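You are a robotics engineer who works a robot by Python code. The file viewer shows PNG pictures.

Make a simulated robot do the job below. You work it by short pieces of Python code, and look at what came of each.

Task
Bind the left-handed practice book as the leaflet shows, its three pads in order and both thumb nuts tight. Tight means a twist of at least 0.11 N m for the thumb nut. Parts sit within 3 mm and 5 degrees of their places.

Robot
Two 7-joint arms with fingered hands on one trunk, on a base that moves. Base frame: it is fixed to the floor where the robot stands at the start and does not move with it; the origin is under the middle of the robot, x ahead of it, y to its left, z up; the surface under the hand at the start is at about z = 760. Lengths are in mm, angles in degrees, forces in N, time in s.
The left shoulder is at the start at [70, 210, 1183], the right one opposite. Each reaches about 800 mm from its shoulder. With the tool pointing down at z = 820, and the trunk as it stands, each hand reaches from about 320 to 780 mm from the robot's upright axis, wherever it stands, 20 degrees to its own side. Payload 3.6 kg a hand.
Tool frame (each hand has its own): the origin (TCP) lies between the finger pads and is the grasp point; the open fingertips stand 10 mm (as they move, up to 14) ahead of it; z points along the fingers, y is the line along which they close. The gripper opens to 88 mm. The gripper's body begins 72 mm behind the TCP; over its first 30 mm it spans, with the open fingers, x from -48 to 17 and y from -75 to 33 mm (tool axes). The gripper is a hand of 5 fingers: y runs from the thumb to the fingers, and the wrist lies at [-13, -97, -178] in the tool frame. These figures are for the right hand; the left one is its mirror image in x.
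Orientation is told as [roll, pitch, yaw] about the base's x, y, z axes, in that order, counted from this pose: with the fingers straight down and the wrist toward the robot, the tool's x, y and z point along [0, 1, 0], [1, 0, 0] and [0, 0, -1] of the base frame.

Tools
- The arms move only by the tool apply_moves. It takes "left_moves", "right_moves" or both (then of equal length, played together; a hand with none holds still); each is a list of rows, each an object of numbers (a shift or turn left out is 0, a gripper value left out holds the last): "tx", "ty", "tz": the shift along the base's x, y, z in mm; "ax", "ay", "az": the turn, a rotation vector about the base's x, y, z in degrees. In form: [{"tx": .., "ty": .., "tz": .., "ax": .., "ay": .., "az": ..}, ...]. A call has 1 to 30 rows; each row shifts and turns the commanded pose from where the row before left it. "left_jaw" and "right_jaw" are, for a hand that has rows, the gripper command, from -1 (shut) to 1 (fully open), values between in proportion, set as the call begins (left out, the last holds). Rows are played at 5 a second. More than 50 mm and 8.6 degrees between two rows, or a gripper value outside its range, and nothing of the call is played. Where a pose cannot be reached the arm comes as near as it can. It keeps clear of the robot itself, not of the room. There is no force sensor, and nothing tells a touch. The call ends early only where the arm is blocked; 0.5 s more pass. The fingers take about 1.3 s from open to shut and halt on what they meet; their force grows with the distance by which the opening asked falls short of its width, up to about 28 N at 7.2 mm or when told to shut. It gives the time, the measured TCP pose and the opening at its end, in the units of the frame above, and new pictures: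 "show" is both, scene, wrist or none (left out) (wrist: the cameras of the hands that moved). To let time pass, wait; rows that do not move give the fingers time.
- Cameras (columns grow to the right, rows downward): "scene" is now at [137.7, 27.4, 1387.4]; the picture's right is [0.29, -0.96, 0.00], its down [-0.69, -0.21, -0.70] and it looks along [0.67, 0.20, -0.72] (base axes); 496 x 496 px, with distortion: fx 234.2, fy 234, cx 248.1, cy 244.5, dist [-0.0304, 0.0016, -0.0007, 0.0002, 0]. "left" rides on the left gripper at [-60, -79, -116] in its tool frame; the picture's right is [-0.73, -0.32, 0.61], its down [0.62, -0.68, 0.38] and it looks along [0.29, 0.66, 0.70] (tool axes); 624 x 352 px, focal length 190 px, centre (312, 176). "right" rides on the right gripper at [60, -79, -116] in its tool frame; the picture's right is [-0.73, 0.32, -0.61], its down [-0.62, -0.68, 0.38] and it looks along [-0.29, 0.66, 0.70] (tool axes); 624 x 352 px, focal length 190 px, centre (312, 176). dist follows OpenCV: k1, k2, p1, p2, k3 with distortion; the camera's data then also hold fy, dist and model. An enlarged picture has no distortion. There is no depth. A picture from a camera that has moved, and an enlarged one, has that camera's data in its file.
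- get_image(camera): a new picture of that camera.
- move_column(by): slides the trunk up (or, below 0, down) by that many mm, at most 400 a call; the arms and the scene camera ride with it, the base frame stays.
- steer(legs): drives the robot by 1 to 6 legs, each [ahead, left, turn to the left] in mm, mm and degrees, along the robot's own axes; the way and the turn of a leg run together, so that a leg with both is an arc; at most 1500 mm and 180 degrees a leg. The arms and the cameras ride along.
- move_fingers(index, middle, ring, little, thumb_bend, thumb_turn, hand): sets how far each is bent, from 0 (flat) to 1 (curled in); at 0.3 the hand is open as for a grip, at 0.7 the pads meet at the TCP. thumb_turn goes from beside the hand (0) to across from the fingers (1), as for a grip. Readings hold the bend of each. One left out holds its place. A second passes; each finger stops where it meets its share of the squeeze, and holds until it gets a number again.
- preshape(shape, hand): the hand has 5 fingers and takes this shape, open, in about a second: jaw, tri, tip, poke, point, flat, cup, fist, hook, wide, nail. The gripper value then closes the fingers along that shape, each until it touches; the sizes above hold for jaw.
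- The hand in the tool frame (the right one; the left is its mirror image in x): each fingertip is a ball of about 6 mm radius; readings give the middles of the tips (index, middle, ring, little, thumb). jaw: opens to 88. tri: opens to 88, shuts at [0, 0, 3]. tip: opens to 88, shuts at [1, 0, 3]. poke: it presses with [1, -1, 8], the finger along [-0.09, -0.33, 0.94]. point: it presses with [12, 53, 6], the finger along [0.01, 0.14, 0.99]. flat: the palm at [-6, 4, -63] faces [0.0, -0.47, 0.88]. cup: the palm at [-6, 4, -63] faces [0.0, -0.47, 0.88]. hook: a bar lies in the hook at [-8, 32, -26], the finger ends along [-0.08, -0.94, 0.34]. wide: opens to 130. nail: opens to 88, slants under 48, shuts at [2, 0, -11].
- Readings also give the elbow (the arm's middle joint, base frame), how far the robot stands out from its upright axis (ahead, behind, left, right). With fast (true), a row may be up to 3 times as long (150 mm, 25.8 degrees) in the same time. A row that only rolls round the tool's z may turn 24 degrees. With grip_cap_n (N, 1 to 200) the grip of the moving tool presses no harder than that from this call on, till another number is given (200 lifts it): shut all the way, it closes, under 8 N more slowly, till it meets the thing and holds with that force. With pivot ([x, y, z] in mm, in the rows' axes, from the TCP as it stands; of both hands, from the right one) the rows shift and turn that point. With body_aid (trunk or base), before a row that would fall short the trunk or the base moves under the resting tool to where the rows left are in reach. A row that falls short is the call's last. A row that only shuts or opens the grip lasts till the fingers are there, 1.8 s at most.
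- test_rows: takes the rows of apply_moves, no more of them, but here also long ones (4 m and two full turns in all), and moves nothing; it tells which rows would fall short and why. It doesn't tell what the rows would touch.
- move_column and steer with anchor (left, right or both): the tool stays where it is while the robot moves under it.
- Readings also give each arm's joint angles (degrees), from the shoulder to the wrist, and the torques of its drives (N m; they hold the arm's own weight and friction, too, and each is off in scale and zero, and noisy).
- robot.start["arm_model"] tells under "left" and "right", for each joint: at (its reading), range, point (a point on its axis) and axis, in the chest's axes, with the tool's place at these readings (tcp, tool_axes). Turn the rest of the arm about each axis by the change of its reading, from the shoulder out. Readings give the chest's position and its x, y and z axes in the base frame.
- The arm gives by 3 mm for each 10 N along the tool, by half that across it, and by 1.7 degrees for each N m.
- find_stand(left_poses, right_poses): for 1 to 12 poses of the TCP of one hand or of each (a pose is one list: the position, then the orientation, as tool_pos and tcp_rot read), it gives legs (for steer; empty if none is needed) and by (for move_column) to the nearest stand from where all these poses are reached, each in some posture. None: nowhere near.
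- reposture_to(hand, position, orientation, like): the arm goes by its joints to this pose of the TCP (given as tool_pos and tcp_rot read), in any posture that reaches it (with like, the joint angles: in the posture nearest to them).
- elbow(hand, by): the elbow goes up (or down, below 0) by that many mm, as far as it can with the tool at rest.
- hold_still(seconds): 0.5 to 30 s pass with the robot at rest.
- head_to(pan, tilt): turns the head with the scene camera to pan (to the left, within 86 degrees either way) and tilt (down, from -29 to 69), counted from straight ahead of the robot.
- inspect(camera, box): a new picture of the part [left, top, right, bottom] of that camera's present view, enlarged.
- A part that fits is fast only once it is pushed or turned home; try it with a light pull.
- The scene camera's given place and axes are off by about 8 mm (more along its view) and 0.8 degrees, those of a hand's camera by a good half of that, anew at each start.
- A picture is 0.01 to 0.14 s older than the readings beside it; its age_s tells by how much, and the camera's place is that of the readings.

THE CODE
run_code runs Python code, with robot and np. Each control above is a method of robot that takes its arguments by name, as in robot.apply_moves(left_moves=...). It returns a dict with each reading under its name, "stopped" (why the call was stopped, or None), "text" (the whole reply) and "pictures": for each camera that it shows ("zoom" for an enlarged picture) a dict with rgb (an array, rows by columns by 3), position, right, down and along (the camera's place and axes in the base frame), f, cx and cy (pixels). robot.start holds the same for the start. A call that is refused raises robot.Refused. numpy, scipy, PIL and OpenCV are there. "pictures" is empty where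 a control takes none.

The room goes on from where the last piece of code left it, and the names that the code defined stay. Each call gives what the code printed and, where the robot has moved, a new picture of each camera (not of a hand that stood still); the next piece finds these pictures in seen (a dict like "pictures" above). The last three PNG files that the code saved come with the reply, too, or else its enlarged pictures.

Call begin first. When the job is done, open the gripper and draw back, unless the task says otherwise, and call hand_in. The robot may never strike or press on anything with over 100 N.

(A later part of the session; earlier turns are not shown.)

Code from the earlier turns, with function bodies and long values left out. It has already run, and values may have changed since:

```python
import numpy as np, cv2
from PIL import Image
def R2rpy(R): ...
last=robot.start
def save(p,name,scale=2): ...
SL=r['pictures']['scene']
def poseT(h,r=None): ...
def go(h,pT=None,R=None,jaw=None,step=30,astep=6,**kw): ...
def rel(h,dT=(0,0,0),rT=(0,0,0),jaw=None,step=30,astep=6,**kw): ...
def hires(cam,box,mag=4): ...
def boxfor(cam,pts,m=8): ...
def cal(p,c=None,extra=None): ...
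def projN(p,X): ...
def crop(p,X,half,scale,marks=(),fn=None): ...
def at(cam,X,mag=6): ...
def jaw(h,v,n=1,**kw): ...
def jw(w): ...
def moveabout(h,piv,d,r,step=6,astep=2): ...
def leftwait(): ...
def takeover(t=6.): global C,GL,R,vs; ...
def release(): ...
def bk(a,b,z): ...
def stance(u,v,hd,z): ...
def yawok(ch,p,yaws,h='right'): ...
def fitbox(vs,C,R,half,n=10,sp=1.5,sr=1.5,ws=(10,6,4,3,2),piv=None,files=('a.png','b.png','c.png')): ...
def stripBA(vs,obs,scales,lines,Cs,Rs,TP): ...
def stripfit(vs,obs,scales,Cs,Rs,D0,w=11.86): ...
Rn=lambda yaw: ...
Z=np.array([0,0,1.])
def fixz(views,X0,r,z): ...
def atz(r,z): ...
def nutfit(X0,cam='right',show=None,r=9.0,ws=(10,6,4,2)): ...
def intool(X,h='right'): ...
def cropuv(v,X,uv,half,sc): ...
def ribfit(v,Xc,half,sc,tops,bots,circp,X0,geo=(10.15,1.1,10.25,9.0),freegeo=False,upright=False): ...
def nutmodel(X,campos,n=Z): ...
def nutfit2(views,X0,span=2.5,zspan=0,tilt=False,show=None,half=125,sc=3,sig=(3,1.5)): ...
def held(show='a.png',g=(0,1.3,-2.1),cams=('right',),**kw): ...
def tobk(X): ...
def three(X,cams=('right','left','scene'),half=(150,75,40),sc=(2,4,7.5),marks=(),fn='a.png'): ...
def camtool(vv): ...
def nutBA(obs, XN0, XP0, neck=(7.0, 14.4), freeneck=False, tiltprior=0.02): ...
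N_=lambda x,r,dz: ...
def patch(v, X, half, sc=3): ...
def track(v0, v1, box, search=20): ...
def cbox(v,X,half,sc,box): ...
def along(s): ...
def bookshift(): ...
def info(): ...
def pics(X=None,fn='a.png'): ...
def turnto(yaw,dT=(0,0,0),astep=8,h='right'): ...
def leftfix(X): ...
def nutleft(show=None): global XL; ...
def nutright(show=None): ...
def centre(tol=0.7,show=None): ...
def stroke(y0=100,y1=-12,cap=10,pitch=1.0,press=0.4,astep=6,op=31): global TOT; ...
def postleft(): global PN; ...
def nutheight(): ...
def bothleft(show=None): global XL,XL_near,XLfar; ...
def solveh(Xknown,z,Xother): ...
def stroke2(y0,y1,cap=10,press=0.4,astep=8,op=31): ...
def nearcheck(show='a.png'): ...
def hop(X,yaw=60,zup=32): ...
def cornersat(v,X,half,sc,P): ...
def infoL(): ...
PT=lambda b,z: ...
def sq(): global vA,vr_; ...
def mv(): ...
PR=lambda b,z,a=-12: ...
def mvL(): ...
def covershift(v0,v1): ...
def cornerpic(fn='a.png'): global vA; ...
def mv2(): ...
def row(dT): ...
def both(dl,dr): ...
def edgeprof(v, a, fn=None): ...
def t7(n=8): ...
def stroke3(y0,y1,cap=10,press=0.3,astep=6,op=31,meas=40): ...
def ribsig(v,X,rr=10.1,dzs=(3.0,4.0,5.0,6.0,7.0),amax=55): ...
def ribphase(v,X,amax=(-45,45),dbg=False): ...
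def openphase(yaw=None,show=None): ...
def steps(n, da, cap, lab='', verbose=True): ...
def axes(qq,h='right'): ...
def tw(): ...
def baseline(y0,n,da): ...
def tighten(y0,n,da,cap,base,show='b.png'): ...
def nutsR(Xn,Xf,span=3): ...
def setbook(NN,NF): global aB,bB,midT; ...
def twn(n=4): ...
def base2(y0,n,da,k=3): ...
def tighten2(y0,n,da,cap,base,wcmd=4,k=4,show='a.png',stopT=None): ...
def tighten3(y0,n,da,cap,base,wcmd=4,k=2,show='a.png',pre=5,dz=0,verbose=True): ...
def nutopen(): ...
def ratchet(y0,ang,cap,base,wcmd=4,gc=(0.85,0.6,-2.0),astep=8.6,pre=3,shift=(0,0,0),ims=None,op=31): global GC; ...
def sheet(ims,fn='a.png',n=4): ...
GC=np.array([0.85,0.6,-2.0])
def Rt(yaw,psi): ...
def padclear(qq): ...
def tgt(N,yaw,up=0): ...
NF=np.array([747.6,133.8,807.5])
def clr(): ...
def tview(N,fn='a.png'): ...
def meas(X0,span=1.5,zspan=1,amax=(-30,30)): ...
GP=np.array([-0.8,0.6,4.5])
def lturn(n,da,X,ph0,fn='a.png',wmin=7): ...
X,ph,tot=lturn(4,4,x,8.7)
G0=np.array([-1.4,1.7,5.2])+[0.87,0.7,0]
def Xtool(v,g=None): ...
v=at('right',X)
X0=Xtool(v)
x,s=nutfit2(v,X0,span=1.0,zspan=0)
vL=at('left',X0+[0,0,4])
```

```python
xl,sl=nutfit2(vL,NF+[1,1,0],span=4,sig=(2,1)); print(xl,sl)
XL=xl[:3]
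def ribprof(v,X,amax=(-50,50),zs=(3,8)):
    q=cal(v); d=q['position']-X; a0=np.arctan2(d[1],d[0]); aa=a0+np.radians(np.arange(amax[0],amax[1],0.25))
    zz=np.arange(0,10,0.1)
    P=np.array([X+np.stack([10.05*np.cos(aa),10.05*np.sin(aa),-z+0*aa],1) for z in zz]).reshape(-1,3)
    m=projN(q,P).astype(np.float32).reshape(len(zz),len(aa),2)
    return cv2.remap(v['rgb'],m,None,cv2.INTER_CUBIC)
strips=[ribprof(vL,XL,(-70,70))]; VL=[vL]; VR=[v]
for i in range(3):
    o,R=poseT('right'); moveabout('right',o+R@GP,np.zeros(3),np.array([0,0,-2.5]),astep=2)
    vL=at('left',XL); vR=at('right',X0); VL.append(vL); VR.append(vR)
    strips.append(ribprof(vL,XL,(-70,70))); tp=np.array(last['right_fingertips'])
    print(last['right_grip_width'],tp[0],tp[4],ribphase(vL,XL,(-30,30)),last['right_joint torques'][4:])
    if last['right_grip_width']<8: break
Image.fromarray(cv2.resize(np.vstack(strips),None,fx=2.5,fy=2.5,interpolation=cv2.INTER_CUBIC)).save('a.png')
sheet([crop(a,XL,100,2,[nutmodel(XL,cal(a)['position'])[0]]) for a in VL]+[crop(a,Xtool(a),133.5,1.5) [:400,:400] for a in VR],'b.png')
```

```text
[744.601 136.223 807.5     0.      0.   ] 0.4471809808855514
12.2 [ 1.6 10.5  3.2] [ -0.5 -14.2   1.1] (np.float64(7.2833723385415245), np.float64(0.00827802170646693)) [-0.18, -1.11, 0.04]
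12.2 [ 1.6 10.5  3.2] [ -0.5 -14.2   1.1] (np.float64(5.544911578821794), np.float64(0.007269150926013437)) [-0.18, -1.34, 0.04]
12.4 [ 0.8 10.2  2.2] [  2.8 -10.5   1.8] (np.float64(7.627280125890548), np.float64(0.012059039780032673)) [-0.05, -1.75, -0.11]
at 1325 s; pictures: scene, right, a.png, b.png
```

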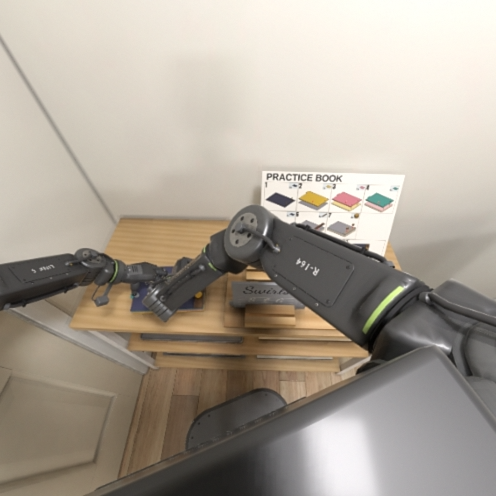

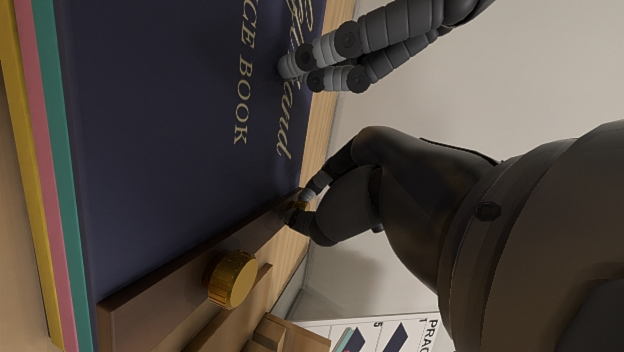

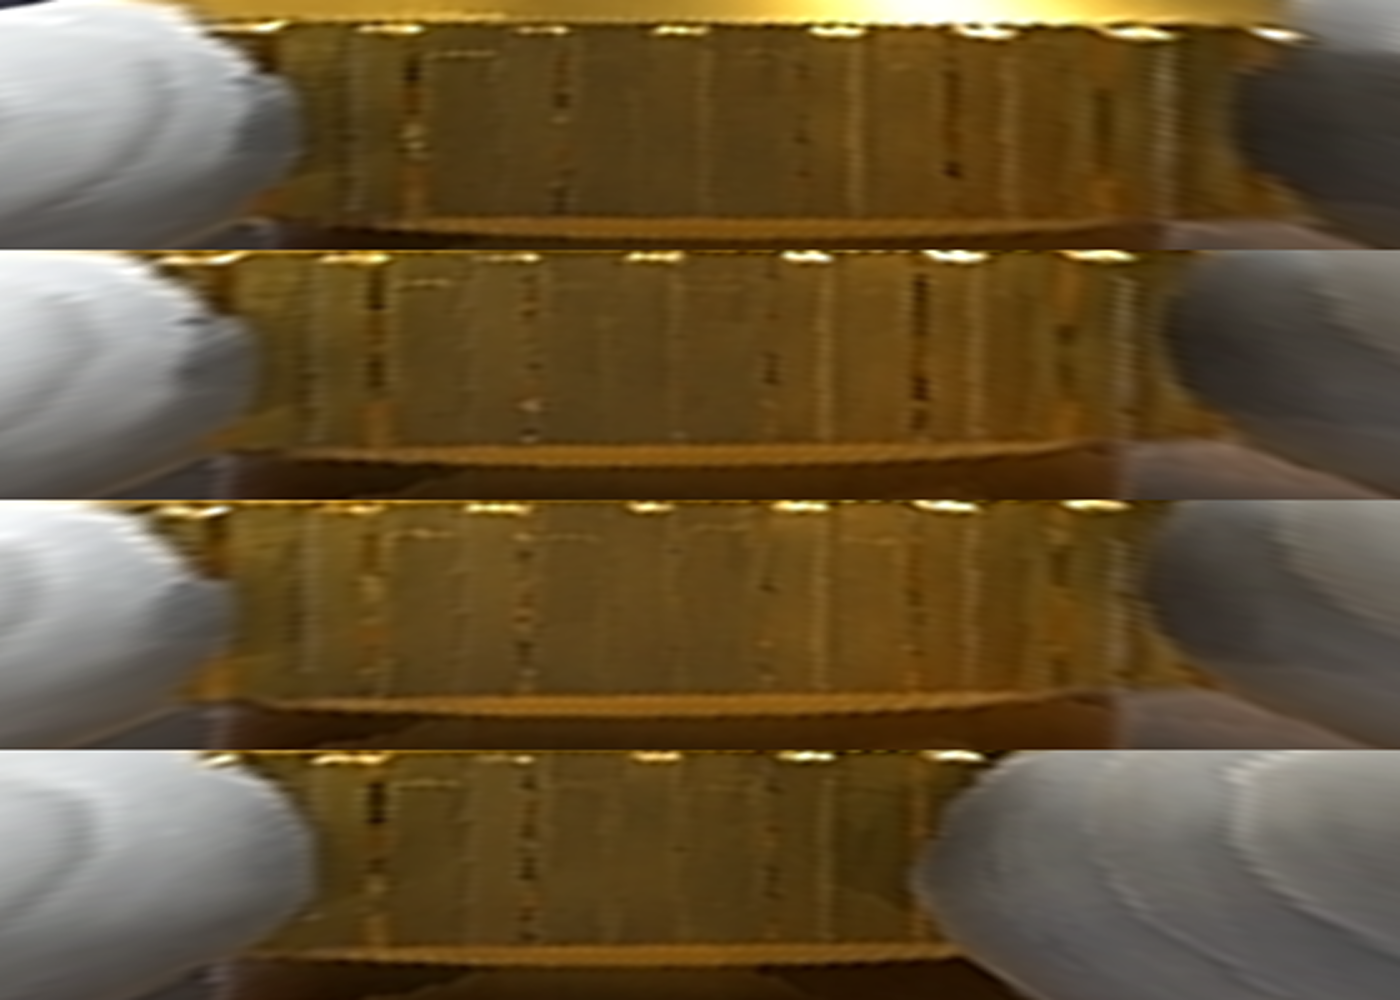

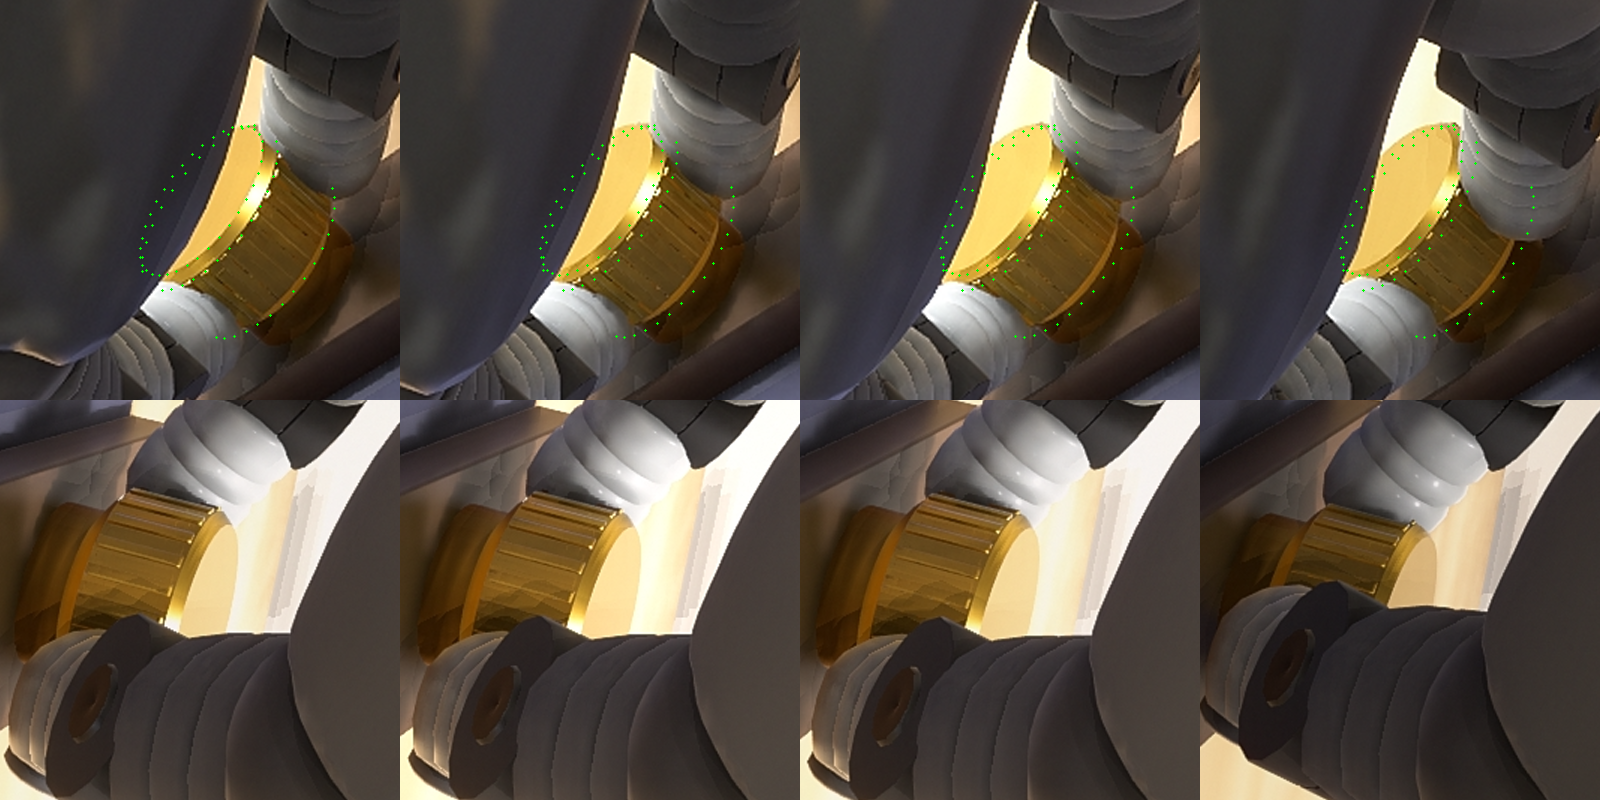

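```python
jaw('right',jw(33),n=3); print(last['right_grip_width']); info()
vR=at('right',X0); vL=at('left',XL)
xr,sr=nutfit2(vR,np.array([750.5,136,807.]),span=4,zspan=2); o,R=camtool(vR)
print(np.round(xr,1),sr,ribphase(vR,xr[:3]),np.round((xr[:3]-[0,0,5]-o)@R-[0.87,0.7,0],1))
xl,sl=nutfit2(vL,XL,span=3,sig=(2,1)); print(xl,sl)
Image.fromarray(np.hstack([crop(vR,xr[:3],200,2,[nutmodel(xr[:3],cal(vR)['position'])[0]]),crop(vL,xl[:3]+[0,0,3],140,800/280,[nutmodel(xl[:3],cal(vL)['position'])[0]])])).save('c.png')
```

```text
34.5
tcp [744.2 137.9 803.4] [-48.2   0.   38.6] w 34.5 q [  71.   -9. -133.   65.   34.  -81.   74.] tq [13.67, -2.28, 3.16, -0.05, -0.47, -0.49, 0.11] el [ 615.  -38. 1133.]
[749.  134.9 807.4   0.    0. ] 0.584108211389608 (np.float64(8.147242204215743), np.float64(0.028456023439571695)) [-2.   0.1  3.5]
[746.051 134.881 807.5     0.      0.   ] 0.5873232507104267
at 1328 s; pictures: scene, right, c.png
```

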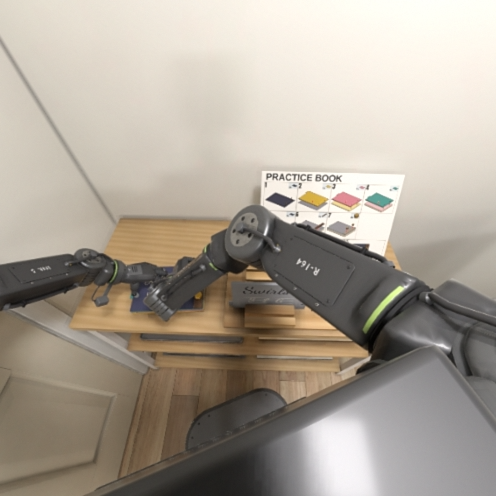

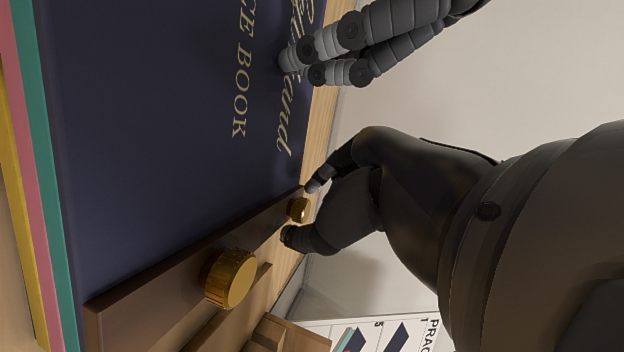

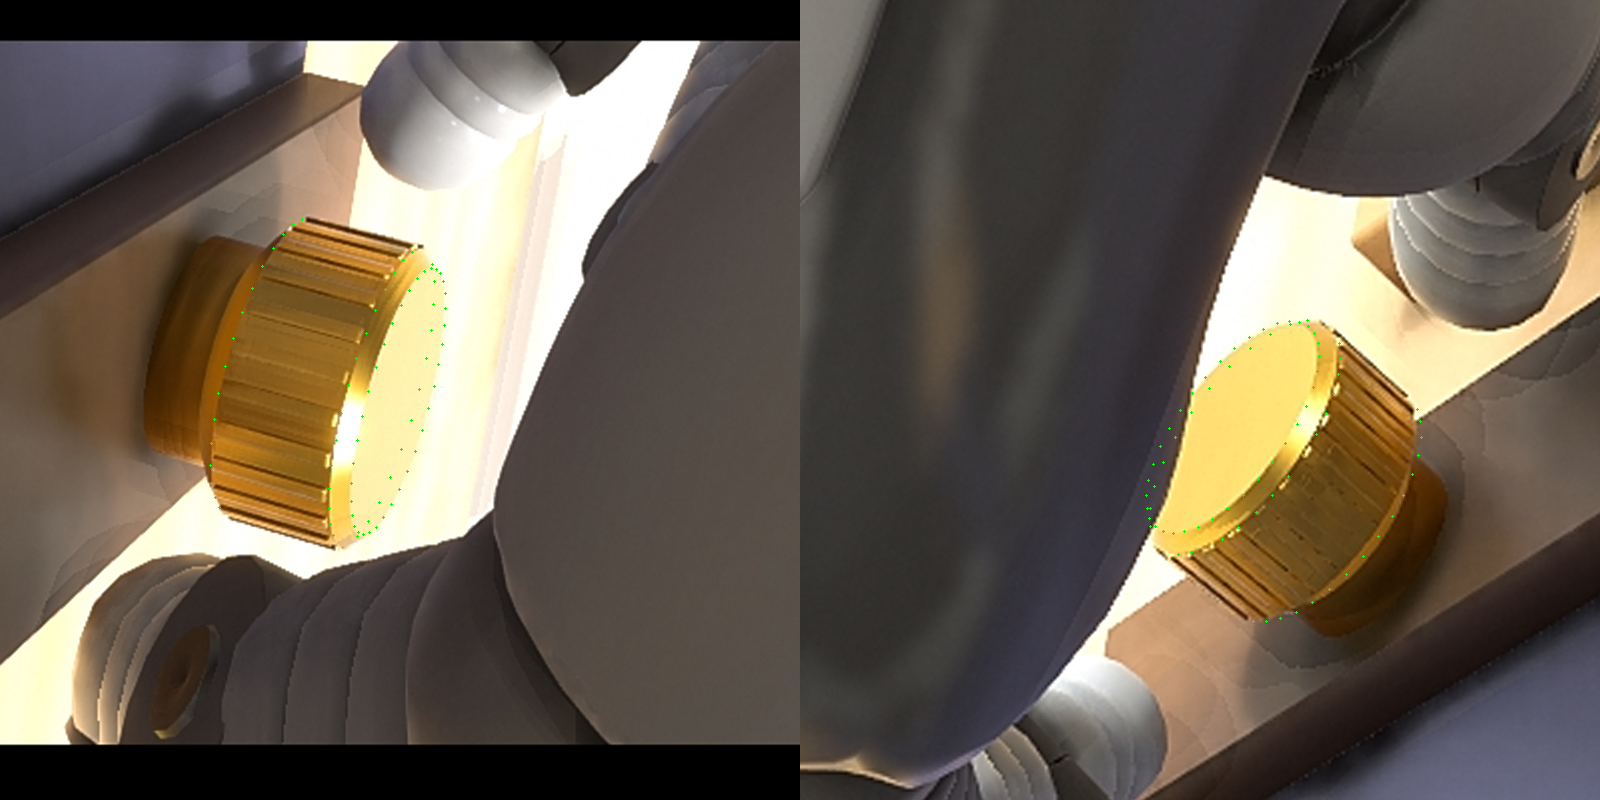

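```python
def ballmarks(v,c,r=6):
    q=cal(v); d=c-q['position']; d/=np.linalg.norm(d); a=np.cross(d,[0,0,1.]); a/=np.linalg.norm(a); b=np.cross(d,a); t=np.radians(np.arange(0,360,10))
    return c+r*(np.outer(np.cos(t),a)+np.outer(np.sin(t),b))
tp=np.array(last['right_fingertips']); print(tp)
o,R=poseT('right'); W=o+tp@R.T; print(np.round(W,1))
oc,Rc=camtool(vR); Wc=oc+(tp+[0.87,0.7,0])@Rc.T; print(np.round(Wc,1))
print('cams',cal(vR)['position'],cal(vL)['position'])
Image.fromarray(np.hstack([crop(vR,xr[:3],200,2,[nutmodel(xr[:3],cal(vR)['position'])[0],ballmarks(vR,Wc[0]),ballmarks(vR,Wc[4])]),crop(vL,xl[:3]+[0,0,0],200,2,[nutmodel(xl[:3],cal(vL)['position'])[0],ballmarks(vL,W[0]),ballmarks(vL,W[4])])])).save('a.png')
```

```text
[[  0.1  23.3   3.3]
 [ -7.5  -3.  -40.2]
 [-21.5  -7.2 -47.2]
 [-30.8  -6.9 -53.4]
 [ -0.2 -23.5   1.5]]
[[763.9 150.5 801.1]
 [726.3 155.5 835.8]
 [725.6 149.7 850.9]
 [726.8 148.6 862. ]
 [726.6 122.2 802.5]]
[[766.2 150.6 801. ]
 [728.6 155.6 835.7]
 [727.9 149.8 850.8]
 [729.1 148.8 861.8]
 [728.9 122.3 802.5]]
cams [607.611 185.878 842.57 ] [597.498 314.207 909.122]
at 1328 s; pictures: a.png
```

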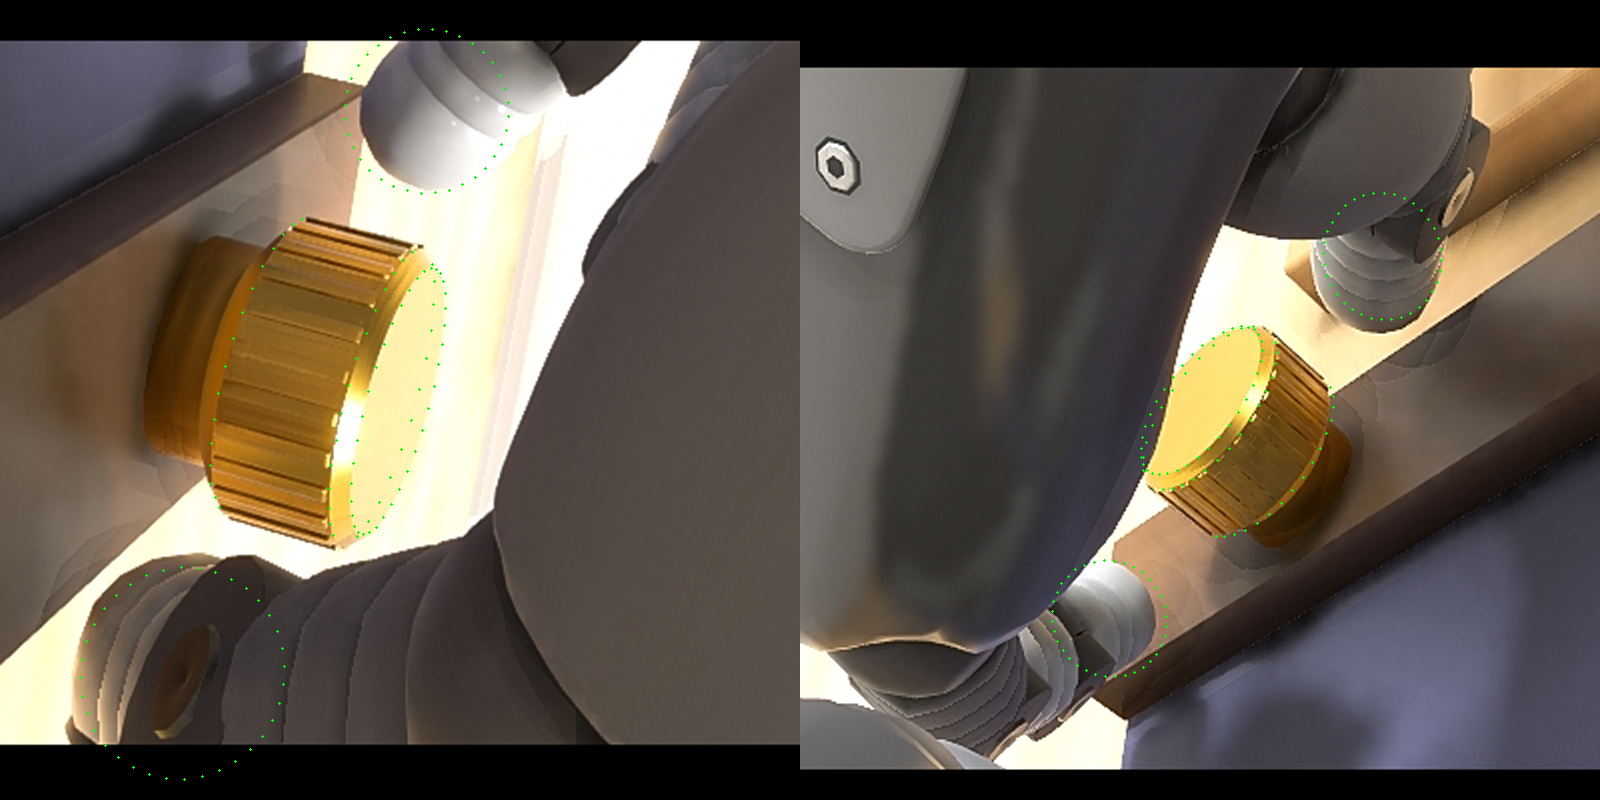

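```python
o,R=poseT('right'); moveabout('right',o+R@np.array([-1.5,0,4.0]),np.zeros(3),np.array([0,0,14.]),astep=3); info()
def fwd():
    o,R=poseT('right'); f=np.cross(R[:,1],Z); f/=np.linalg.norm(f); return f if f@R[:,2]>0 else -f
def lmeas(N,span=4):
    vR=at('right',N); xr,sr=nutfit2(vR,N,span=span,zspan=2); o,R=camtool(vR); c=o+R@(np.array([0.1,-0.2,2.7])+[0.87,0.7,0]); d=xr[:3]-[0,0,5.2]-c
    ph=ribphase(vR,xr[:3]); print('nut',np.round(xr[:3],1),'%.2f'%sr,'ahead %.1f side %.1f up %.1f'%(d@fwd(),d@R[:,1],d[2]),'phase %.1f (%.3f)'%ph); return vR,xr[:3],np.array([d@fwd(),d@R[:,1],d[2]]),ph[0]
vR,XF,d,ph=lmeas(np.array([750,135.5,807.3]))
ims=[]
for i in range(3):
    jaw('right',jw(8),n=8,grip_cap_n=3); tp=np.array(last['right_fingertips']); print('w',last['right_grip_width'],tp[0],tp[4])
    vL=at('left',XL); ims.append(crop(vL,XL,130,2))
    jaw('right',jw(31),n=3)
    if i<2: rel('right',fwd()*3,(0,0,0)); vR,XF,d,ph=lmeas(XF,3)
sheet(ims,'b.png',3)
```

```text
tcp [745.  136.  803.8] [-48.2   0.1  52.5] w 34.5 q [  71.   -1. -130.   76.   20.  -77.   70.] tq [13.79, -1.52, 3.38, 0.09, -0.36, -0.39, 0.11] el [ 637.  -71. 1133.]
nut [749.  135.1 807.3] 0.57 ahead 2.3 side 0.8 up 0.6 phase 7.6 (0.037)
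w 17.0 [ 0.  13.5  2.8] [  0.5 -15.7   2.3]
nut [748.3 135.4 807.3] 0.56 ahead -1.0 side 0.8 up 0.4 phase 8.1 (0.032)
w 16.2 [ 0.6 13.9  3.1] [  0.4 -15.    2.9]
nut [749.3 136.5 807.8] 0.57 ahead -4.0 side 1.1 up 0.5 phase 7.7 (0.049)
w 13.5 [-0.4 12.6  3.2] [ -0.2 -14.    2.7]
at 1351 s; pictures: scene, right, b.png
```

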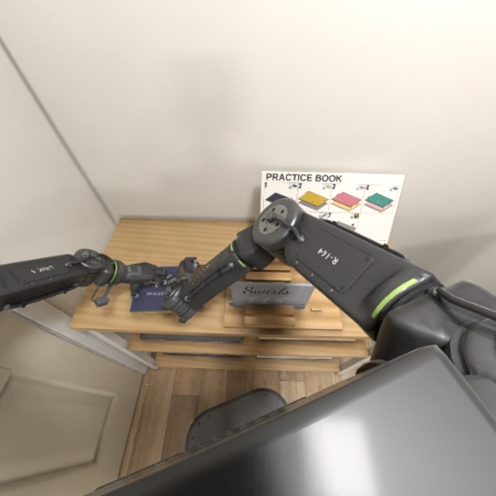

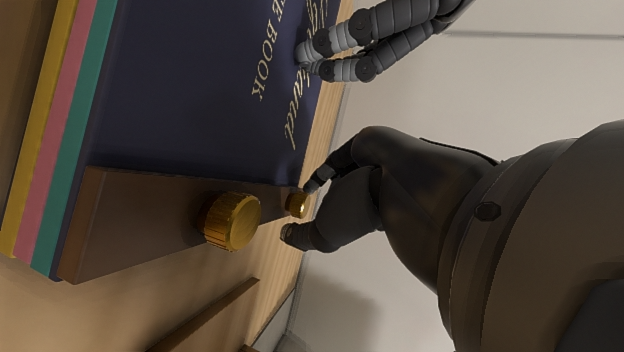

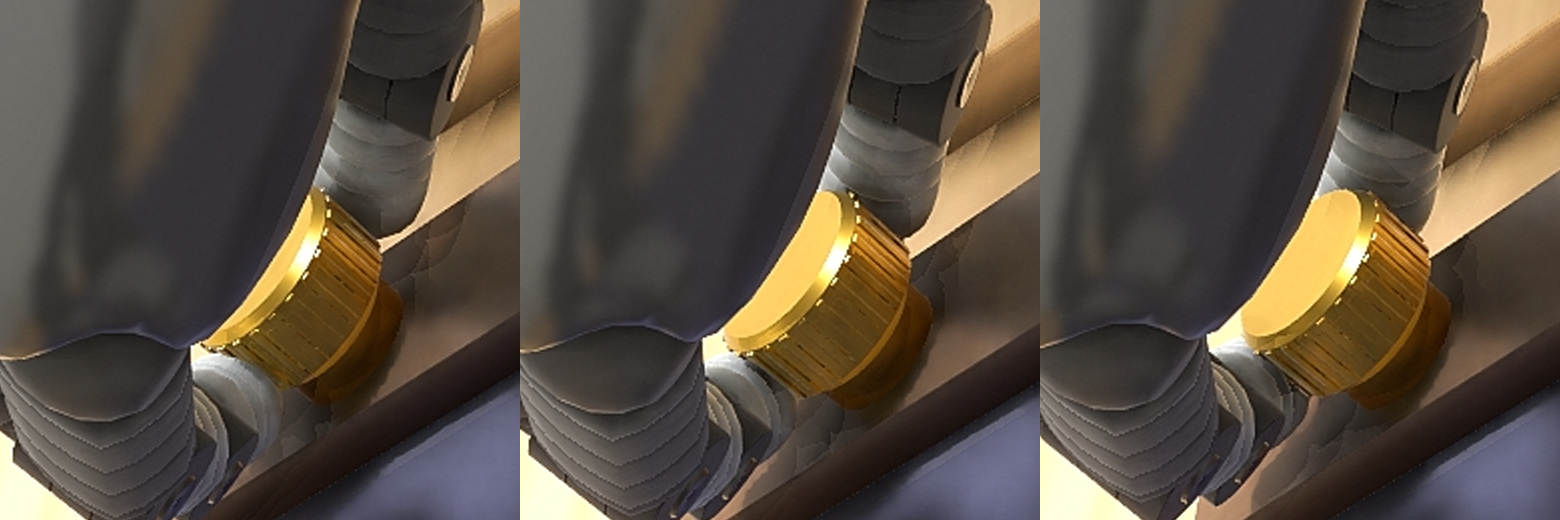

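```python
rel('right',-fwd()*4.5+poseT('right')[1][:,1]*0.9,(0,0,0))
o,R=poseT('right'); moveabout('right',o+R@np.array([-0.5,0,3.5]),np.zeros(3),np.array([0,0,9.]),astep=3)
vR,XF,d,ph=lmeas(XF,3); info(); clr()
box0=boxfor('left',[XL],3); vL0=hires('left',box0,6); xl,sl=nutfit2(vL0,XL,span=3,sig=(2,1)); XL=xl[:3]; print(XL,sl)
def lview():
    v=hires('left',box0,6); w=dict(vL0); w['rgb']=v['rgb']; return w
def wrench():
    qq=np.array(last['right_joint angles']); A,L,R=axes(qq); return A,L,R,np.array(last['right_joint torques'])
print(tw(),twn(4))
Image.fromarray(np.hstack([crop(vR,XF,200,2,[nutmodel(XF,cal(vR)['position'])[0]]),crop(vL0,XL,140,800/280,[nutmodel(XL,cal(vL0)['position'])[0]])])).save('c.png')
```

```text
nut [749.3 136.  807.4] 0.57 ahead 0.3 side 1.5 up 1.3 phase 7.9 (0.036)
tcp [747.  135.  802.6] [-48.3   0.2  61.4] w 29.7 q [  68.    6. -125.   81.    8.  -74.   63.] tq [13.16, -0.41, 3.82, 1.62, -0.55, -0.34, 0.09] el [ 642. -110. 1118.]
q [  68.    6. -125.   81.    8.  -74.   63.] clear (77, 89, 109, array([ 644., -111., 1119.]), array([590., 108., 932.]))
[746.16  137.048 807.5  ] 0.3617826311346188
0.1697876767143105 0.1368278438749848
at 1357 s; pictures: scene, right, c.png
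```

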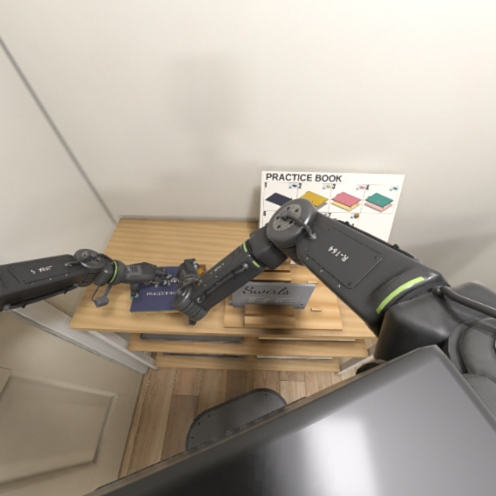

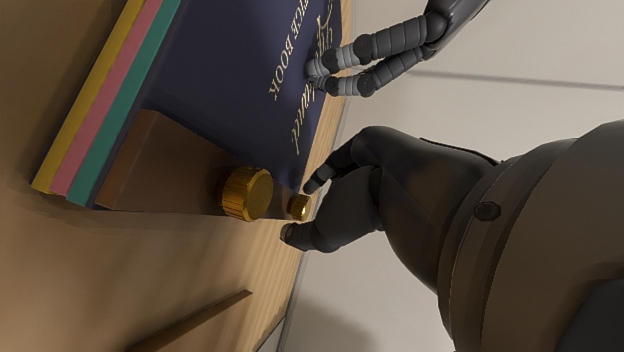

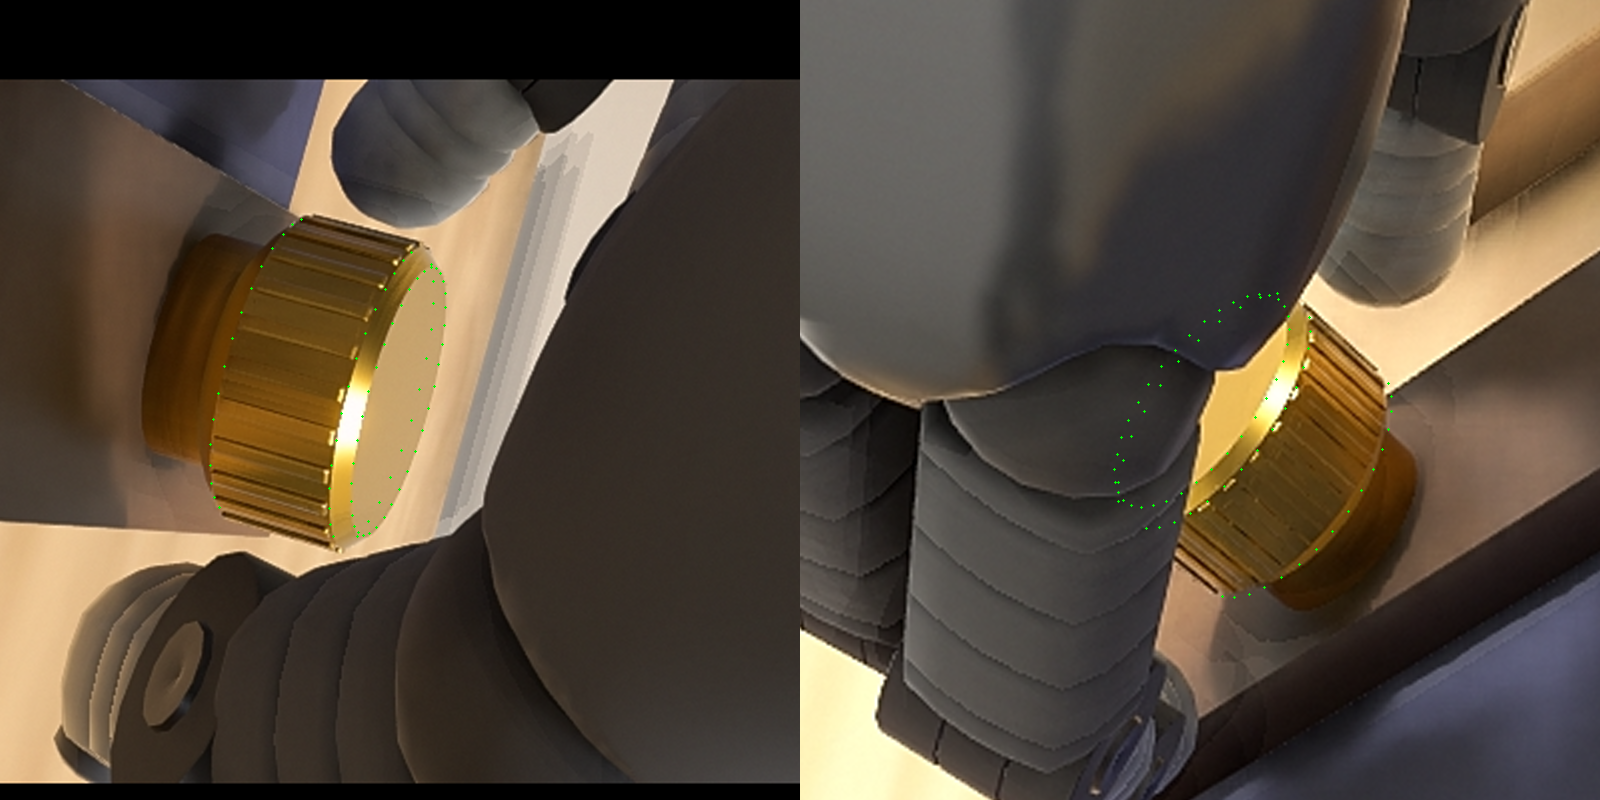

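```python
rel('right',poseT('right')[1][:,1]*1.2+Z*1.0,(0,0,0))
TB=np.array([-0.45,-0.4,0.1])
def force():
    qq=np.array(last['right_joint angles']); A,L,R=axes(qq); t=np.array(last['right_joint torques'])[4:]-TB
    Rw=poseT('right')[1]; f=R@Rw.T@fwd(); s=R[:,1]; z=R@Rw.T@Z
    M=np.stack([L[4:]@f,L[4:]@s,A[4:]@(-z)],1); return np.round(np.linalg.solve(M,t),2)
def lstep(da,shift=0,astep=3,side=0):
    o,R=poseT('right'); moveabout('right',o+R@np.array([0.1,-0.2,3.0]),fwd()*shift+R[:,1]*side,np.array([0,0,-da]),astep=astep)
def lshow(tag=''):
    tp=np.array(last['right_fingertips']); vL=lview(); vR=at('right',XF); SL.append(ribprof(vL,XL,(-70,70))); IM.append(np.vstack([crop(vL,XL,100,2),crop(vR,Xtool(vR),133.4,1.5)[:400,:400]]))
    print(tag,'yaw %.1f w %.1f'%(R2rpy(poseT('right')[1])[2],last['right_grip_width']),tp[0],tp[4],'push fwd/side/twist',force())
def lsave():
    Image.fromarray(cv2.resize(np.vstack(SL[-6:]),None,fx=2,fy=1.5,interpolation=cv2.INTER_CUBIC)).save('a.png'); sheet(IM[-4:],'b.png')
SL=[];IM=[]
lshow('open')
jaw('right',jw(4),n=5,grip_cap_n=26); lshow('shut')
for i in range(2):
    if last['right_grip_width']<8: break
    lstep(6); lshow()
lsave()
```

```text
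open yaw 61.4 w 29.7 [ 0.1 22.3  4.7] [ -0.4 -21.5   3.5] push fwd/side/twist [ 0.46  0.06 -0.11]
shut yaw 61.6 w 3.0 [1.8 0.1 0.8] [-5.1  3.4 -1.6] push fwd/side/twist [-2.64 -2.63 -0.13]
at 1362 s; pictures: scene, right, a.png, b.png
```

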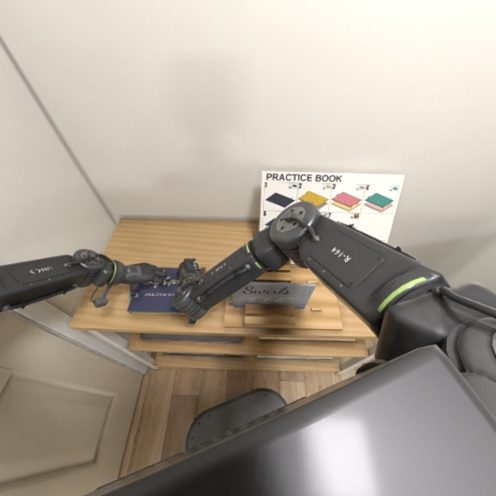

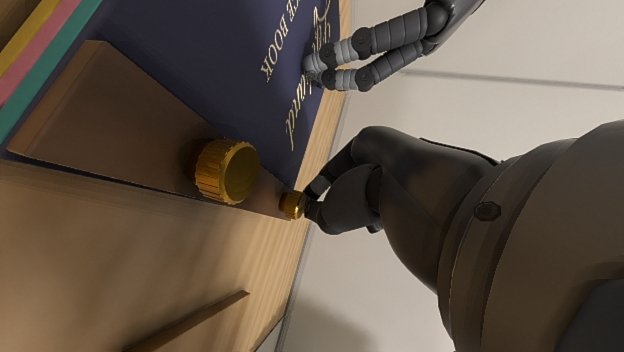

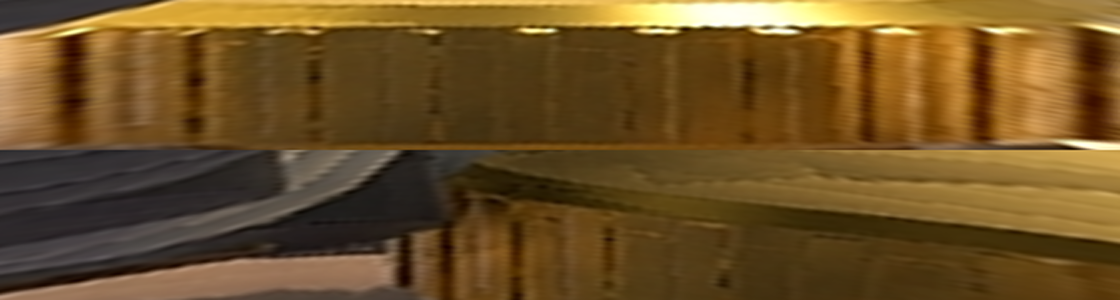

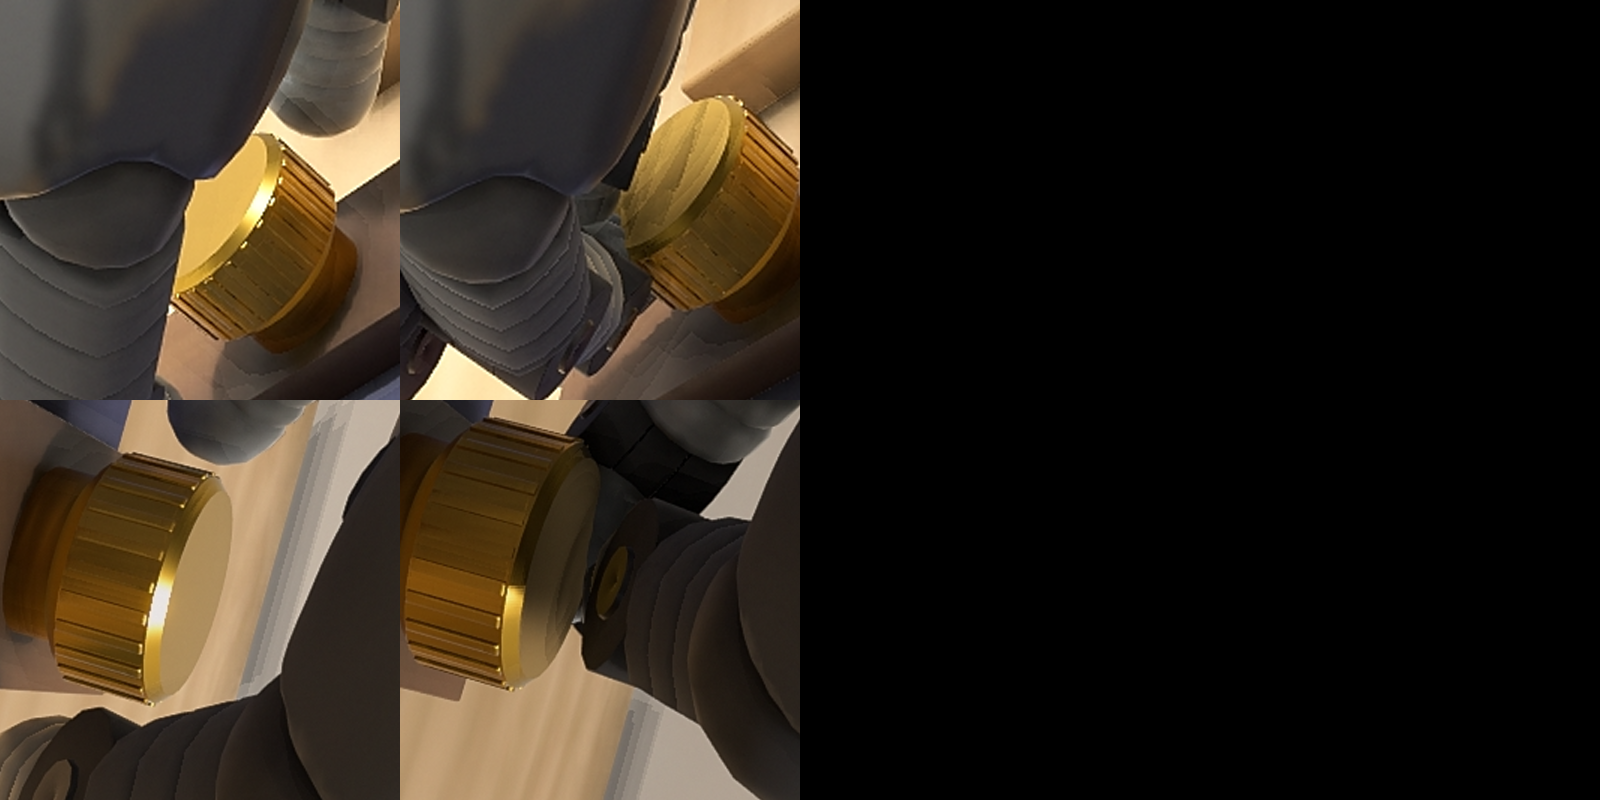

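```python
rel('right',fwd()*4+Z*1,(0,0,0)); print(force())
rel('right',Z*35,(0,0,0),step=8); jaw('right',jw(31),n=3,grip_cap_n=16); info(); infoL()
save(robot.get_image(camera='left')['pictures']['left'],'a.png',2.5)
print(GC)
```

```text
[-0.9   1.16  0.03]
tcp [751.4 135.2 840. ] [-48.3   0.2  61.5] w 30.8 q [  68.   12. -115.   88.    6.  -77.   54.] tq [13.18, -1.16, 4.1, 1.68, -0.55, -0.24, 0.0] el [ 655. -135. 1120.]
L tcp [688.9 272.7 795.3] [  0.2  -1.6 -62.2] q [  78.   26. -129.   64.  -19.   31.   84.] tq [4.15, 1.14, -1.79, 0.41, -0.91, -0.06, -0.01] el [ 436.  398. 1168.]
[ 0.85  0.6  -2.  ]
at 1368 s; pictures: scene, right, a.png
```

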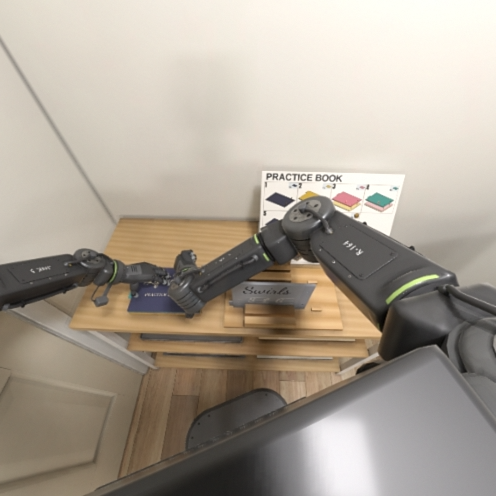

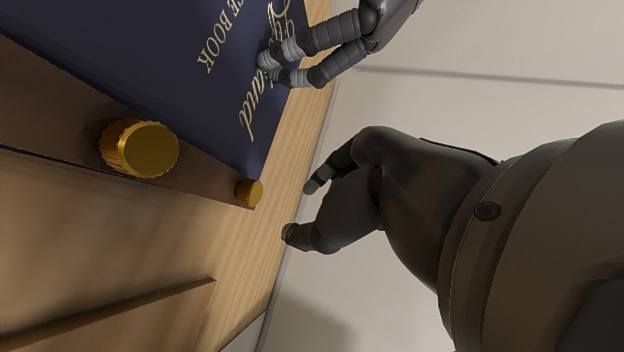

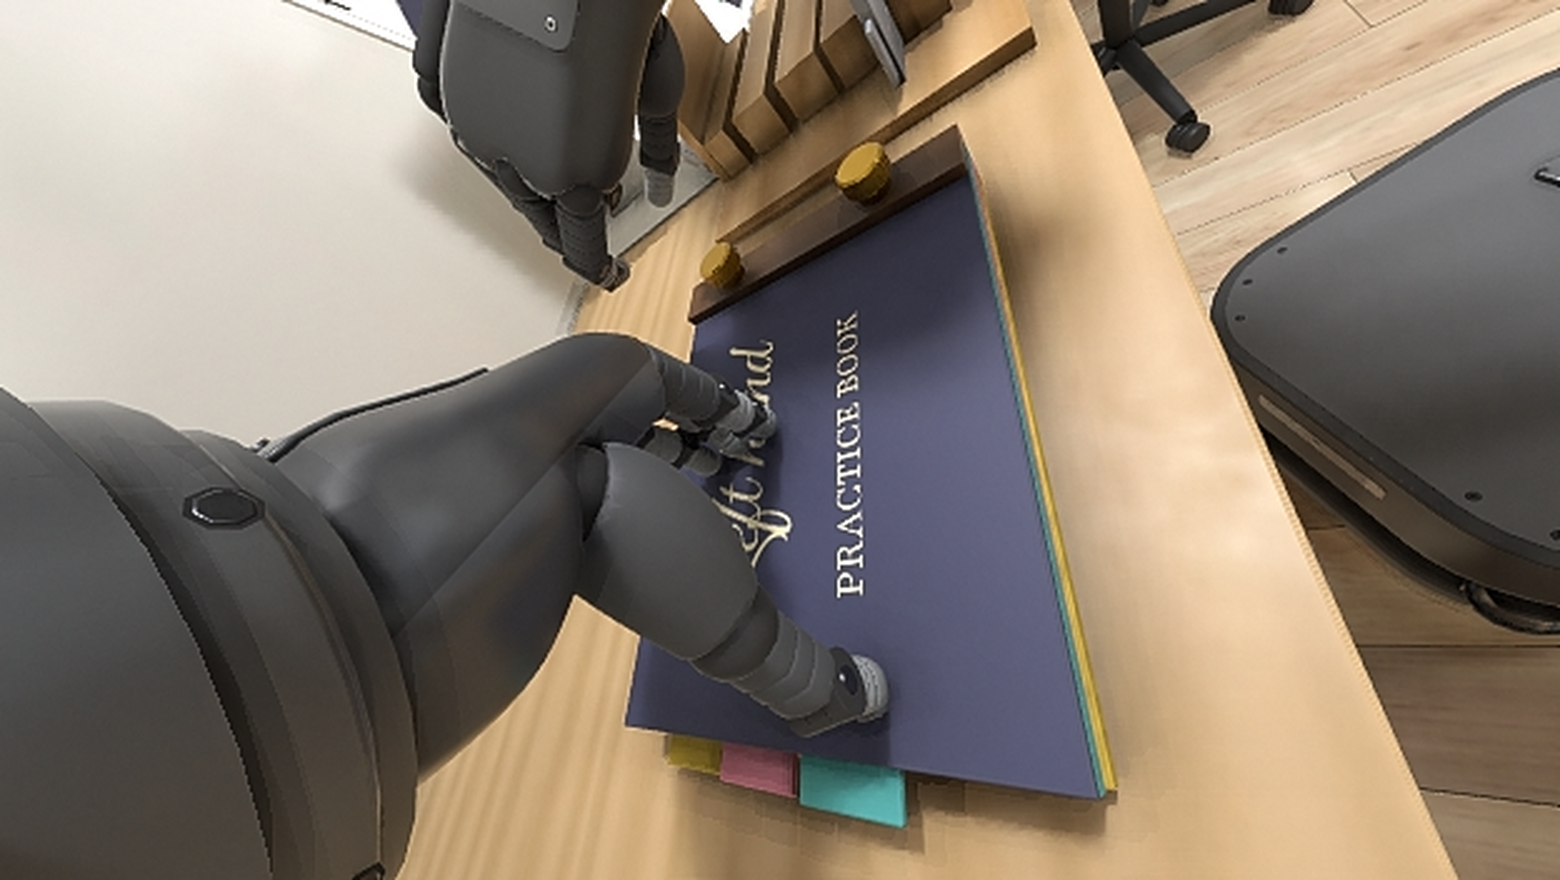

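```python
from_left=[]
for X in (np.array([660,138,807.3]),np.array([737,135,807.3])):
    v=at('left',X); x,s=nutfit2(v,X,span=10,sig=(3,1)); print(np.round(x[:3],1),round(s,2)); from_left.append((v,x[:3]))
Image.fromarray(np.hstack([crop(v,x,140,2.5,[nutmodel(x,cal(v)['position'])[0]]) for v,x in from_left])).save('b.png')
rel('right',(0,0,20),(0,0,0))
for psi in (36,24,12,0.01):
    o,R=poseT('right'); go('right',np.array([745,135,860.]),Rt(55+psi/8,psi)); c=clr()
    if min(c[:3])<60 or last.get('stopped'): break
info()
```

```text
[654.7 137.  807.3] 0.61
[734.  137.5 807.3] 0.53
q [  70.   18. -110.   95.   13.  -72.   55.] clear (117, 89, 102, array([ 664., -168., 1135.]), array([ 614.,   93., 1013.]))
q [  69.   22. -105.   95.   21.  -63.   55.] clear (123, 92, 101, array([ 667., -188., 1137.]), array([ 640.,   83., 1028.]))
q [  69.   26. -101.   94.   30.  -54.   53.] clear (127, 94, 98, array([ 667., -209., 1137.]), array([ 670.,   66., 1037.]))
q [  69.   29. -100.   92.   40.  -44.   51.] clear (131, 97, 97, array([ 668., -226., 1142.]), array([ 697.,   47., 1040.]))
tcp [744.3 136.1 860.1] [-0.2  0.2 55. ] w 30.8 q [  69.   29. -100.   92.   40.  -44.   51.] tq [13.87, 0.54, 5.06, 1.71, -0.14, 0.35, -0.03] el [ 668. -223. 1141.]
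at 1380 s; pictures: scene, right, b.png
```

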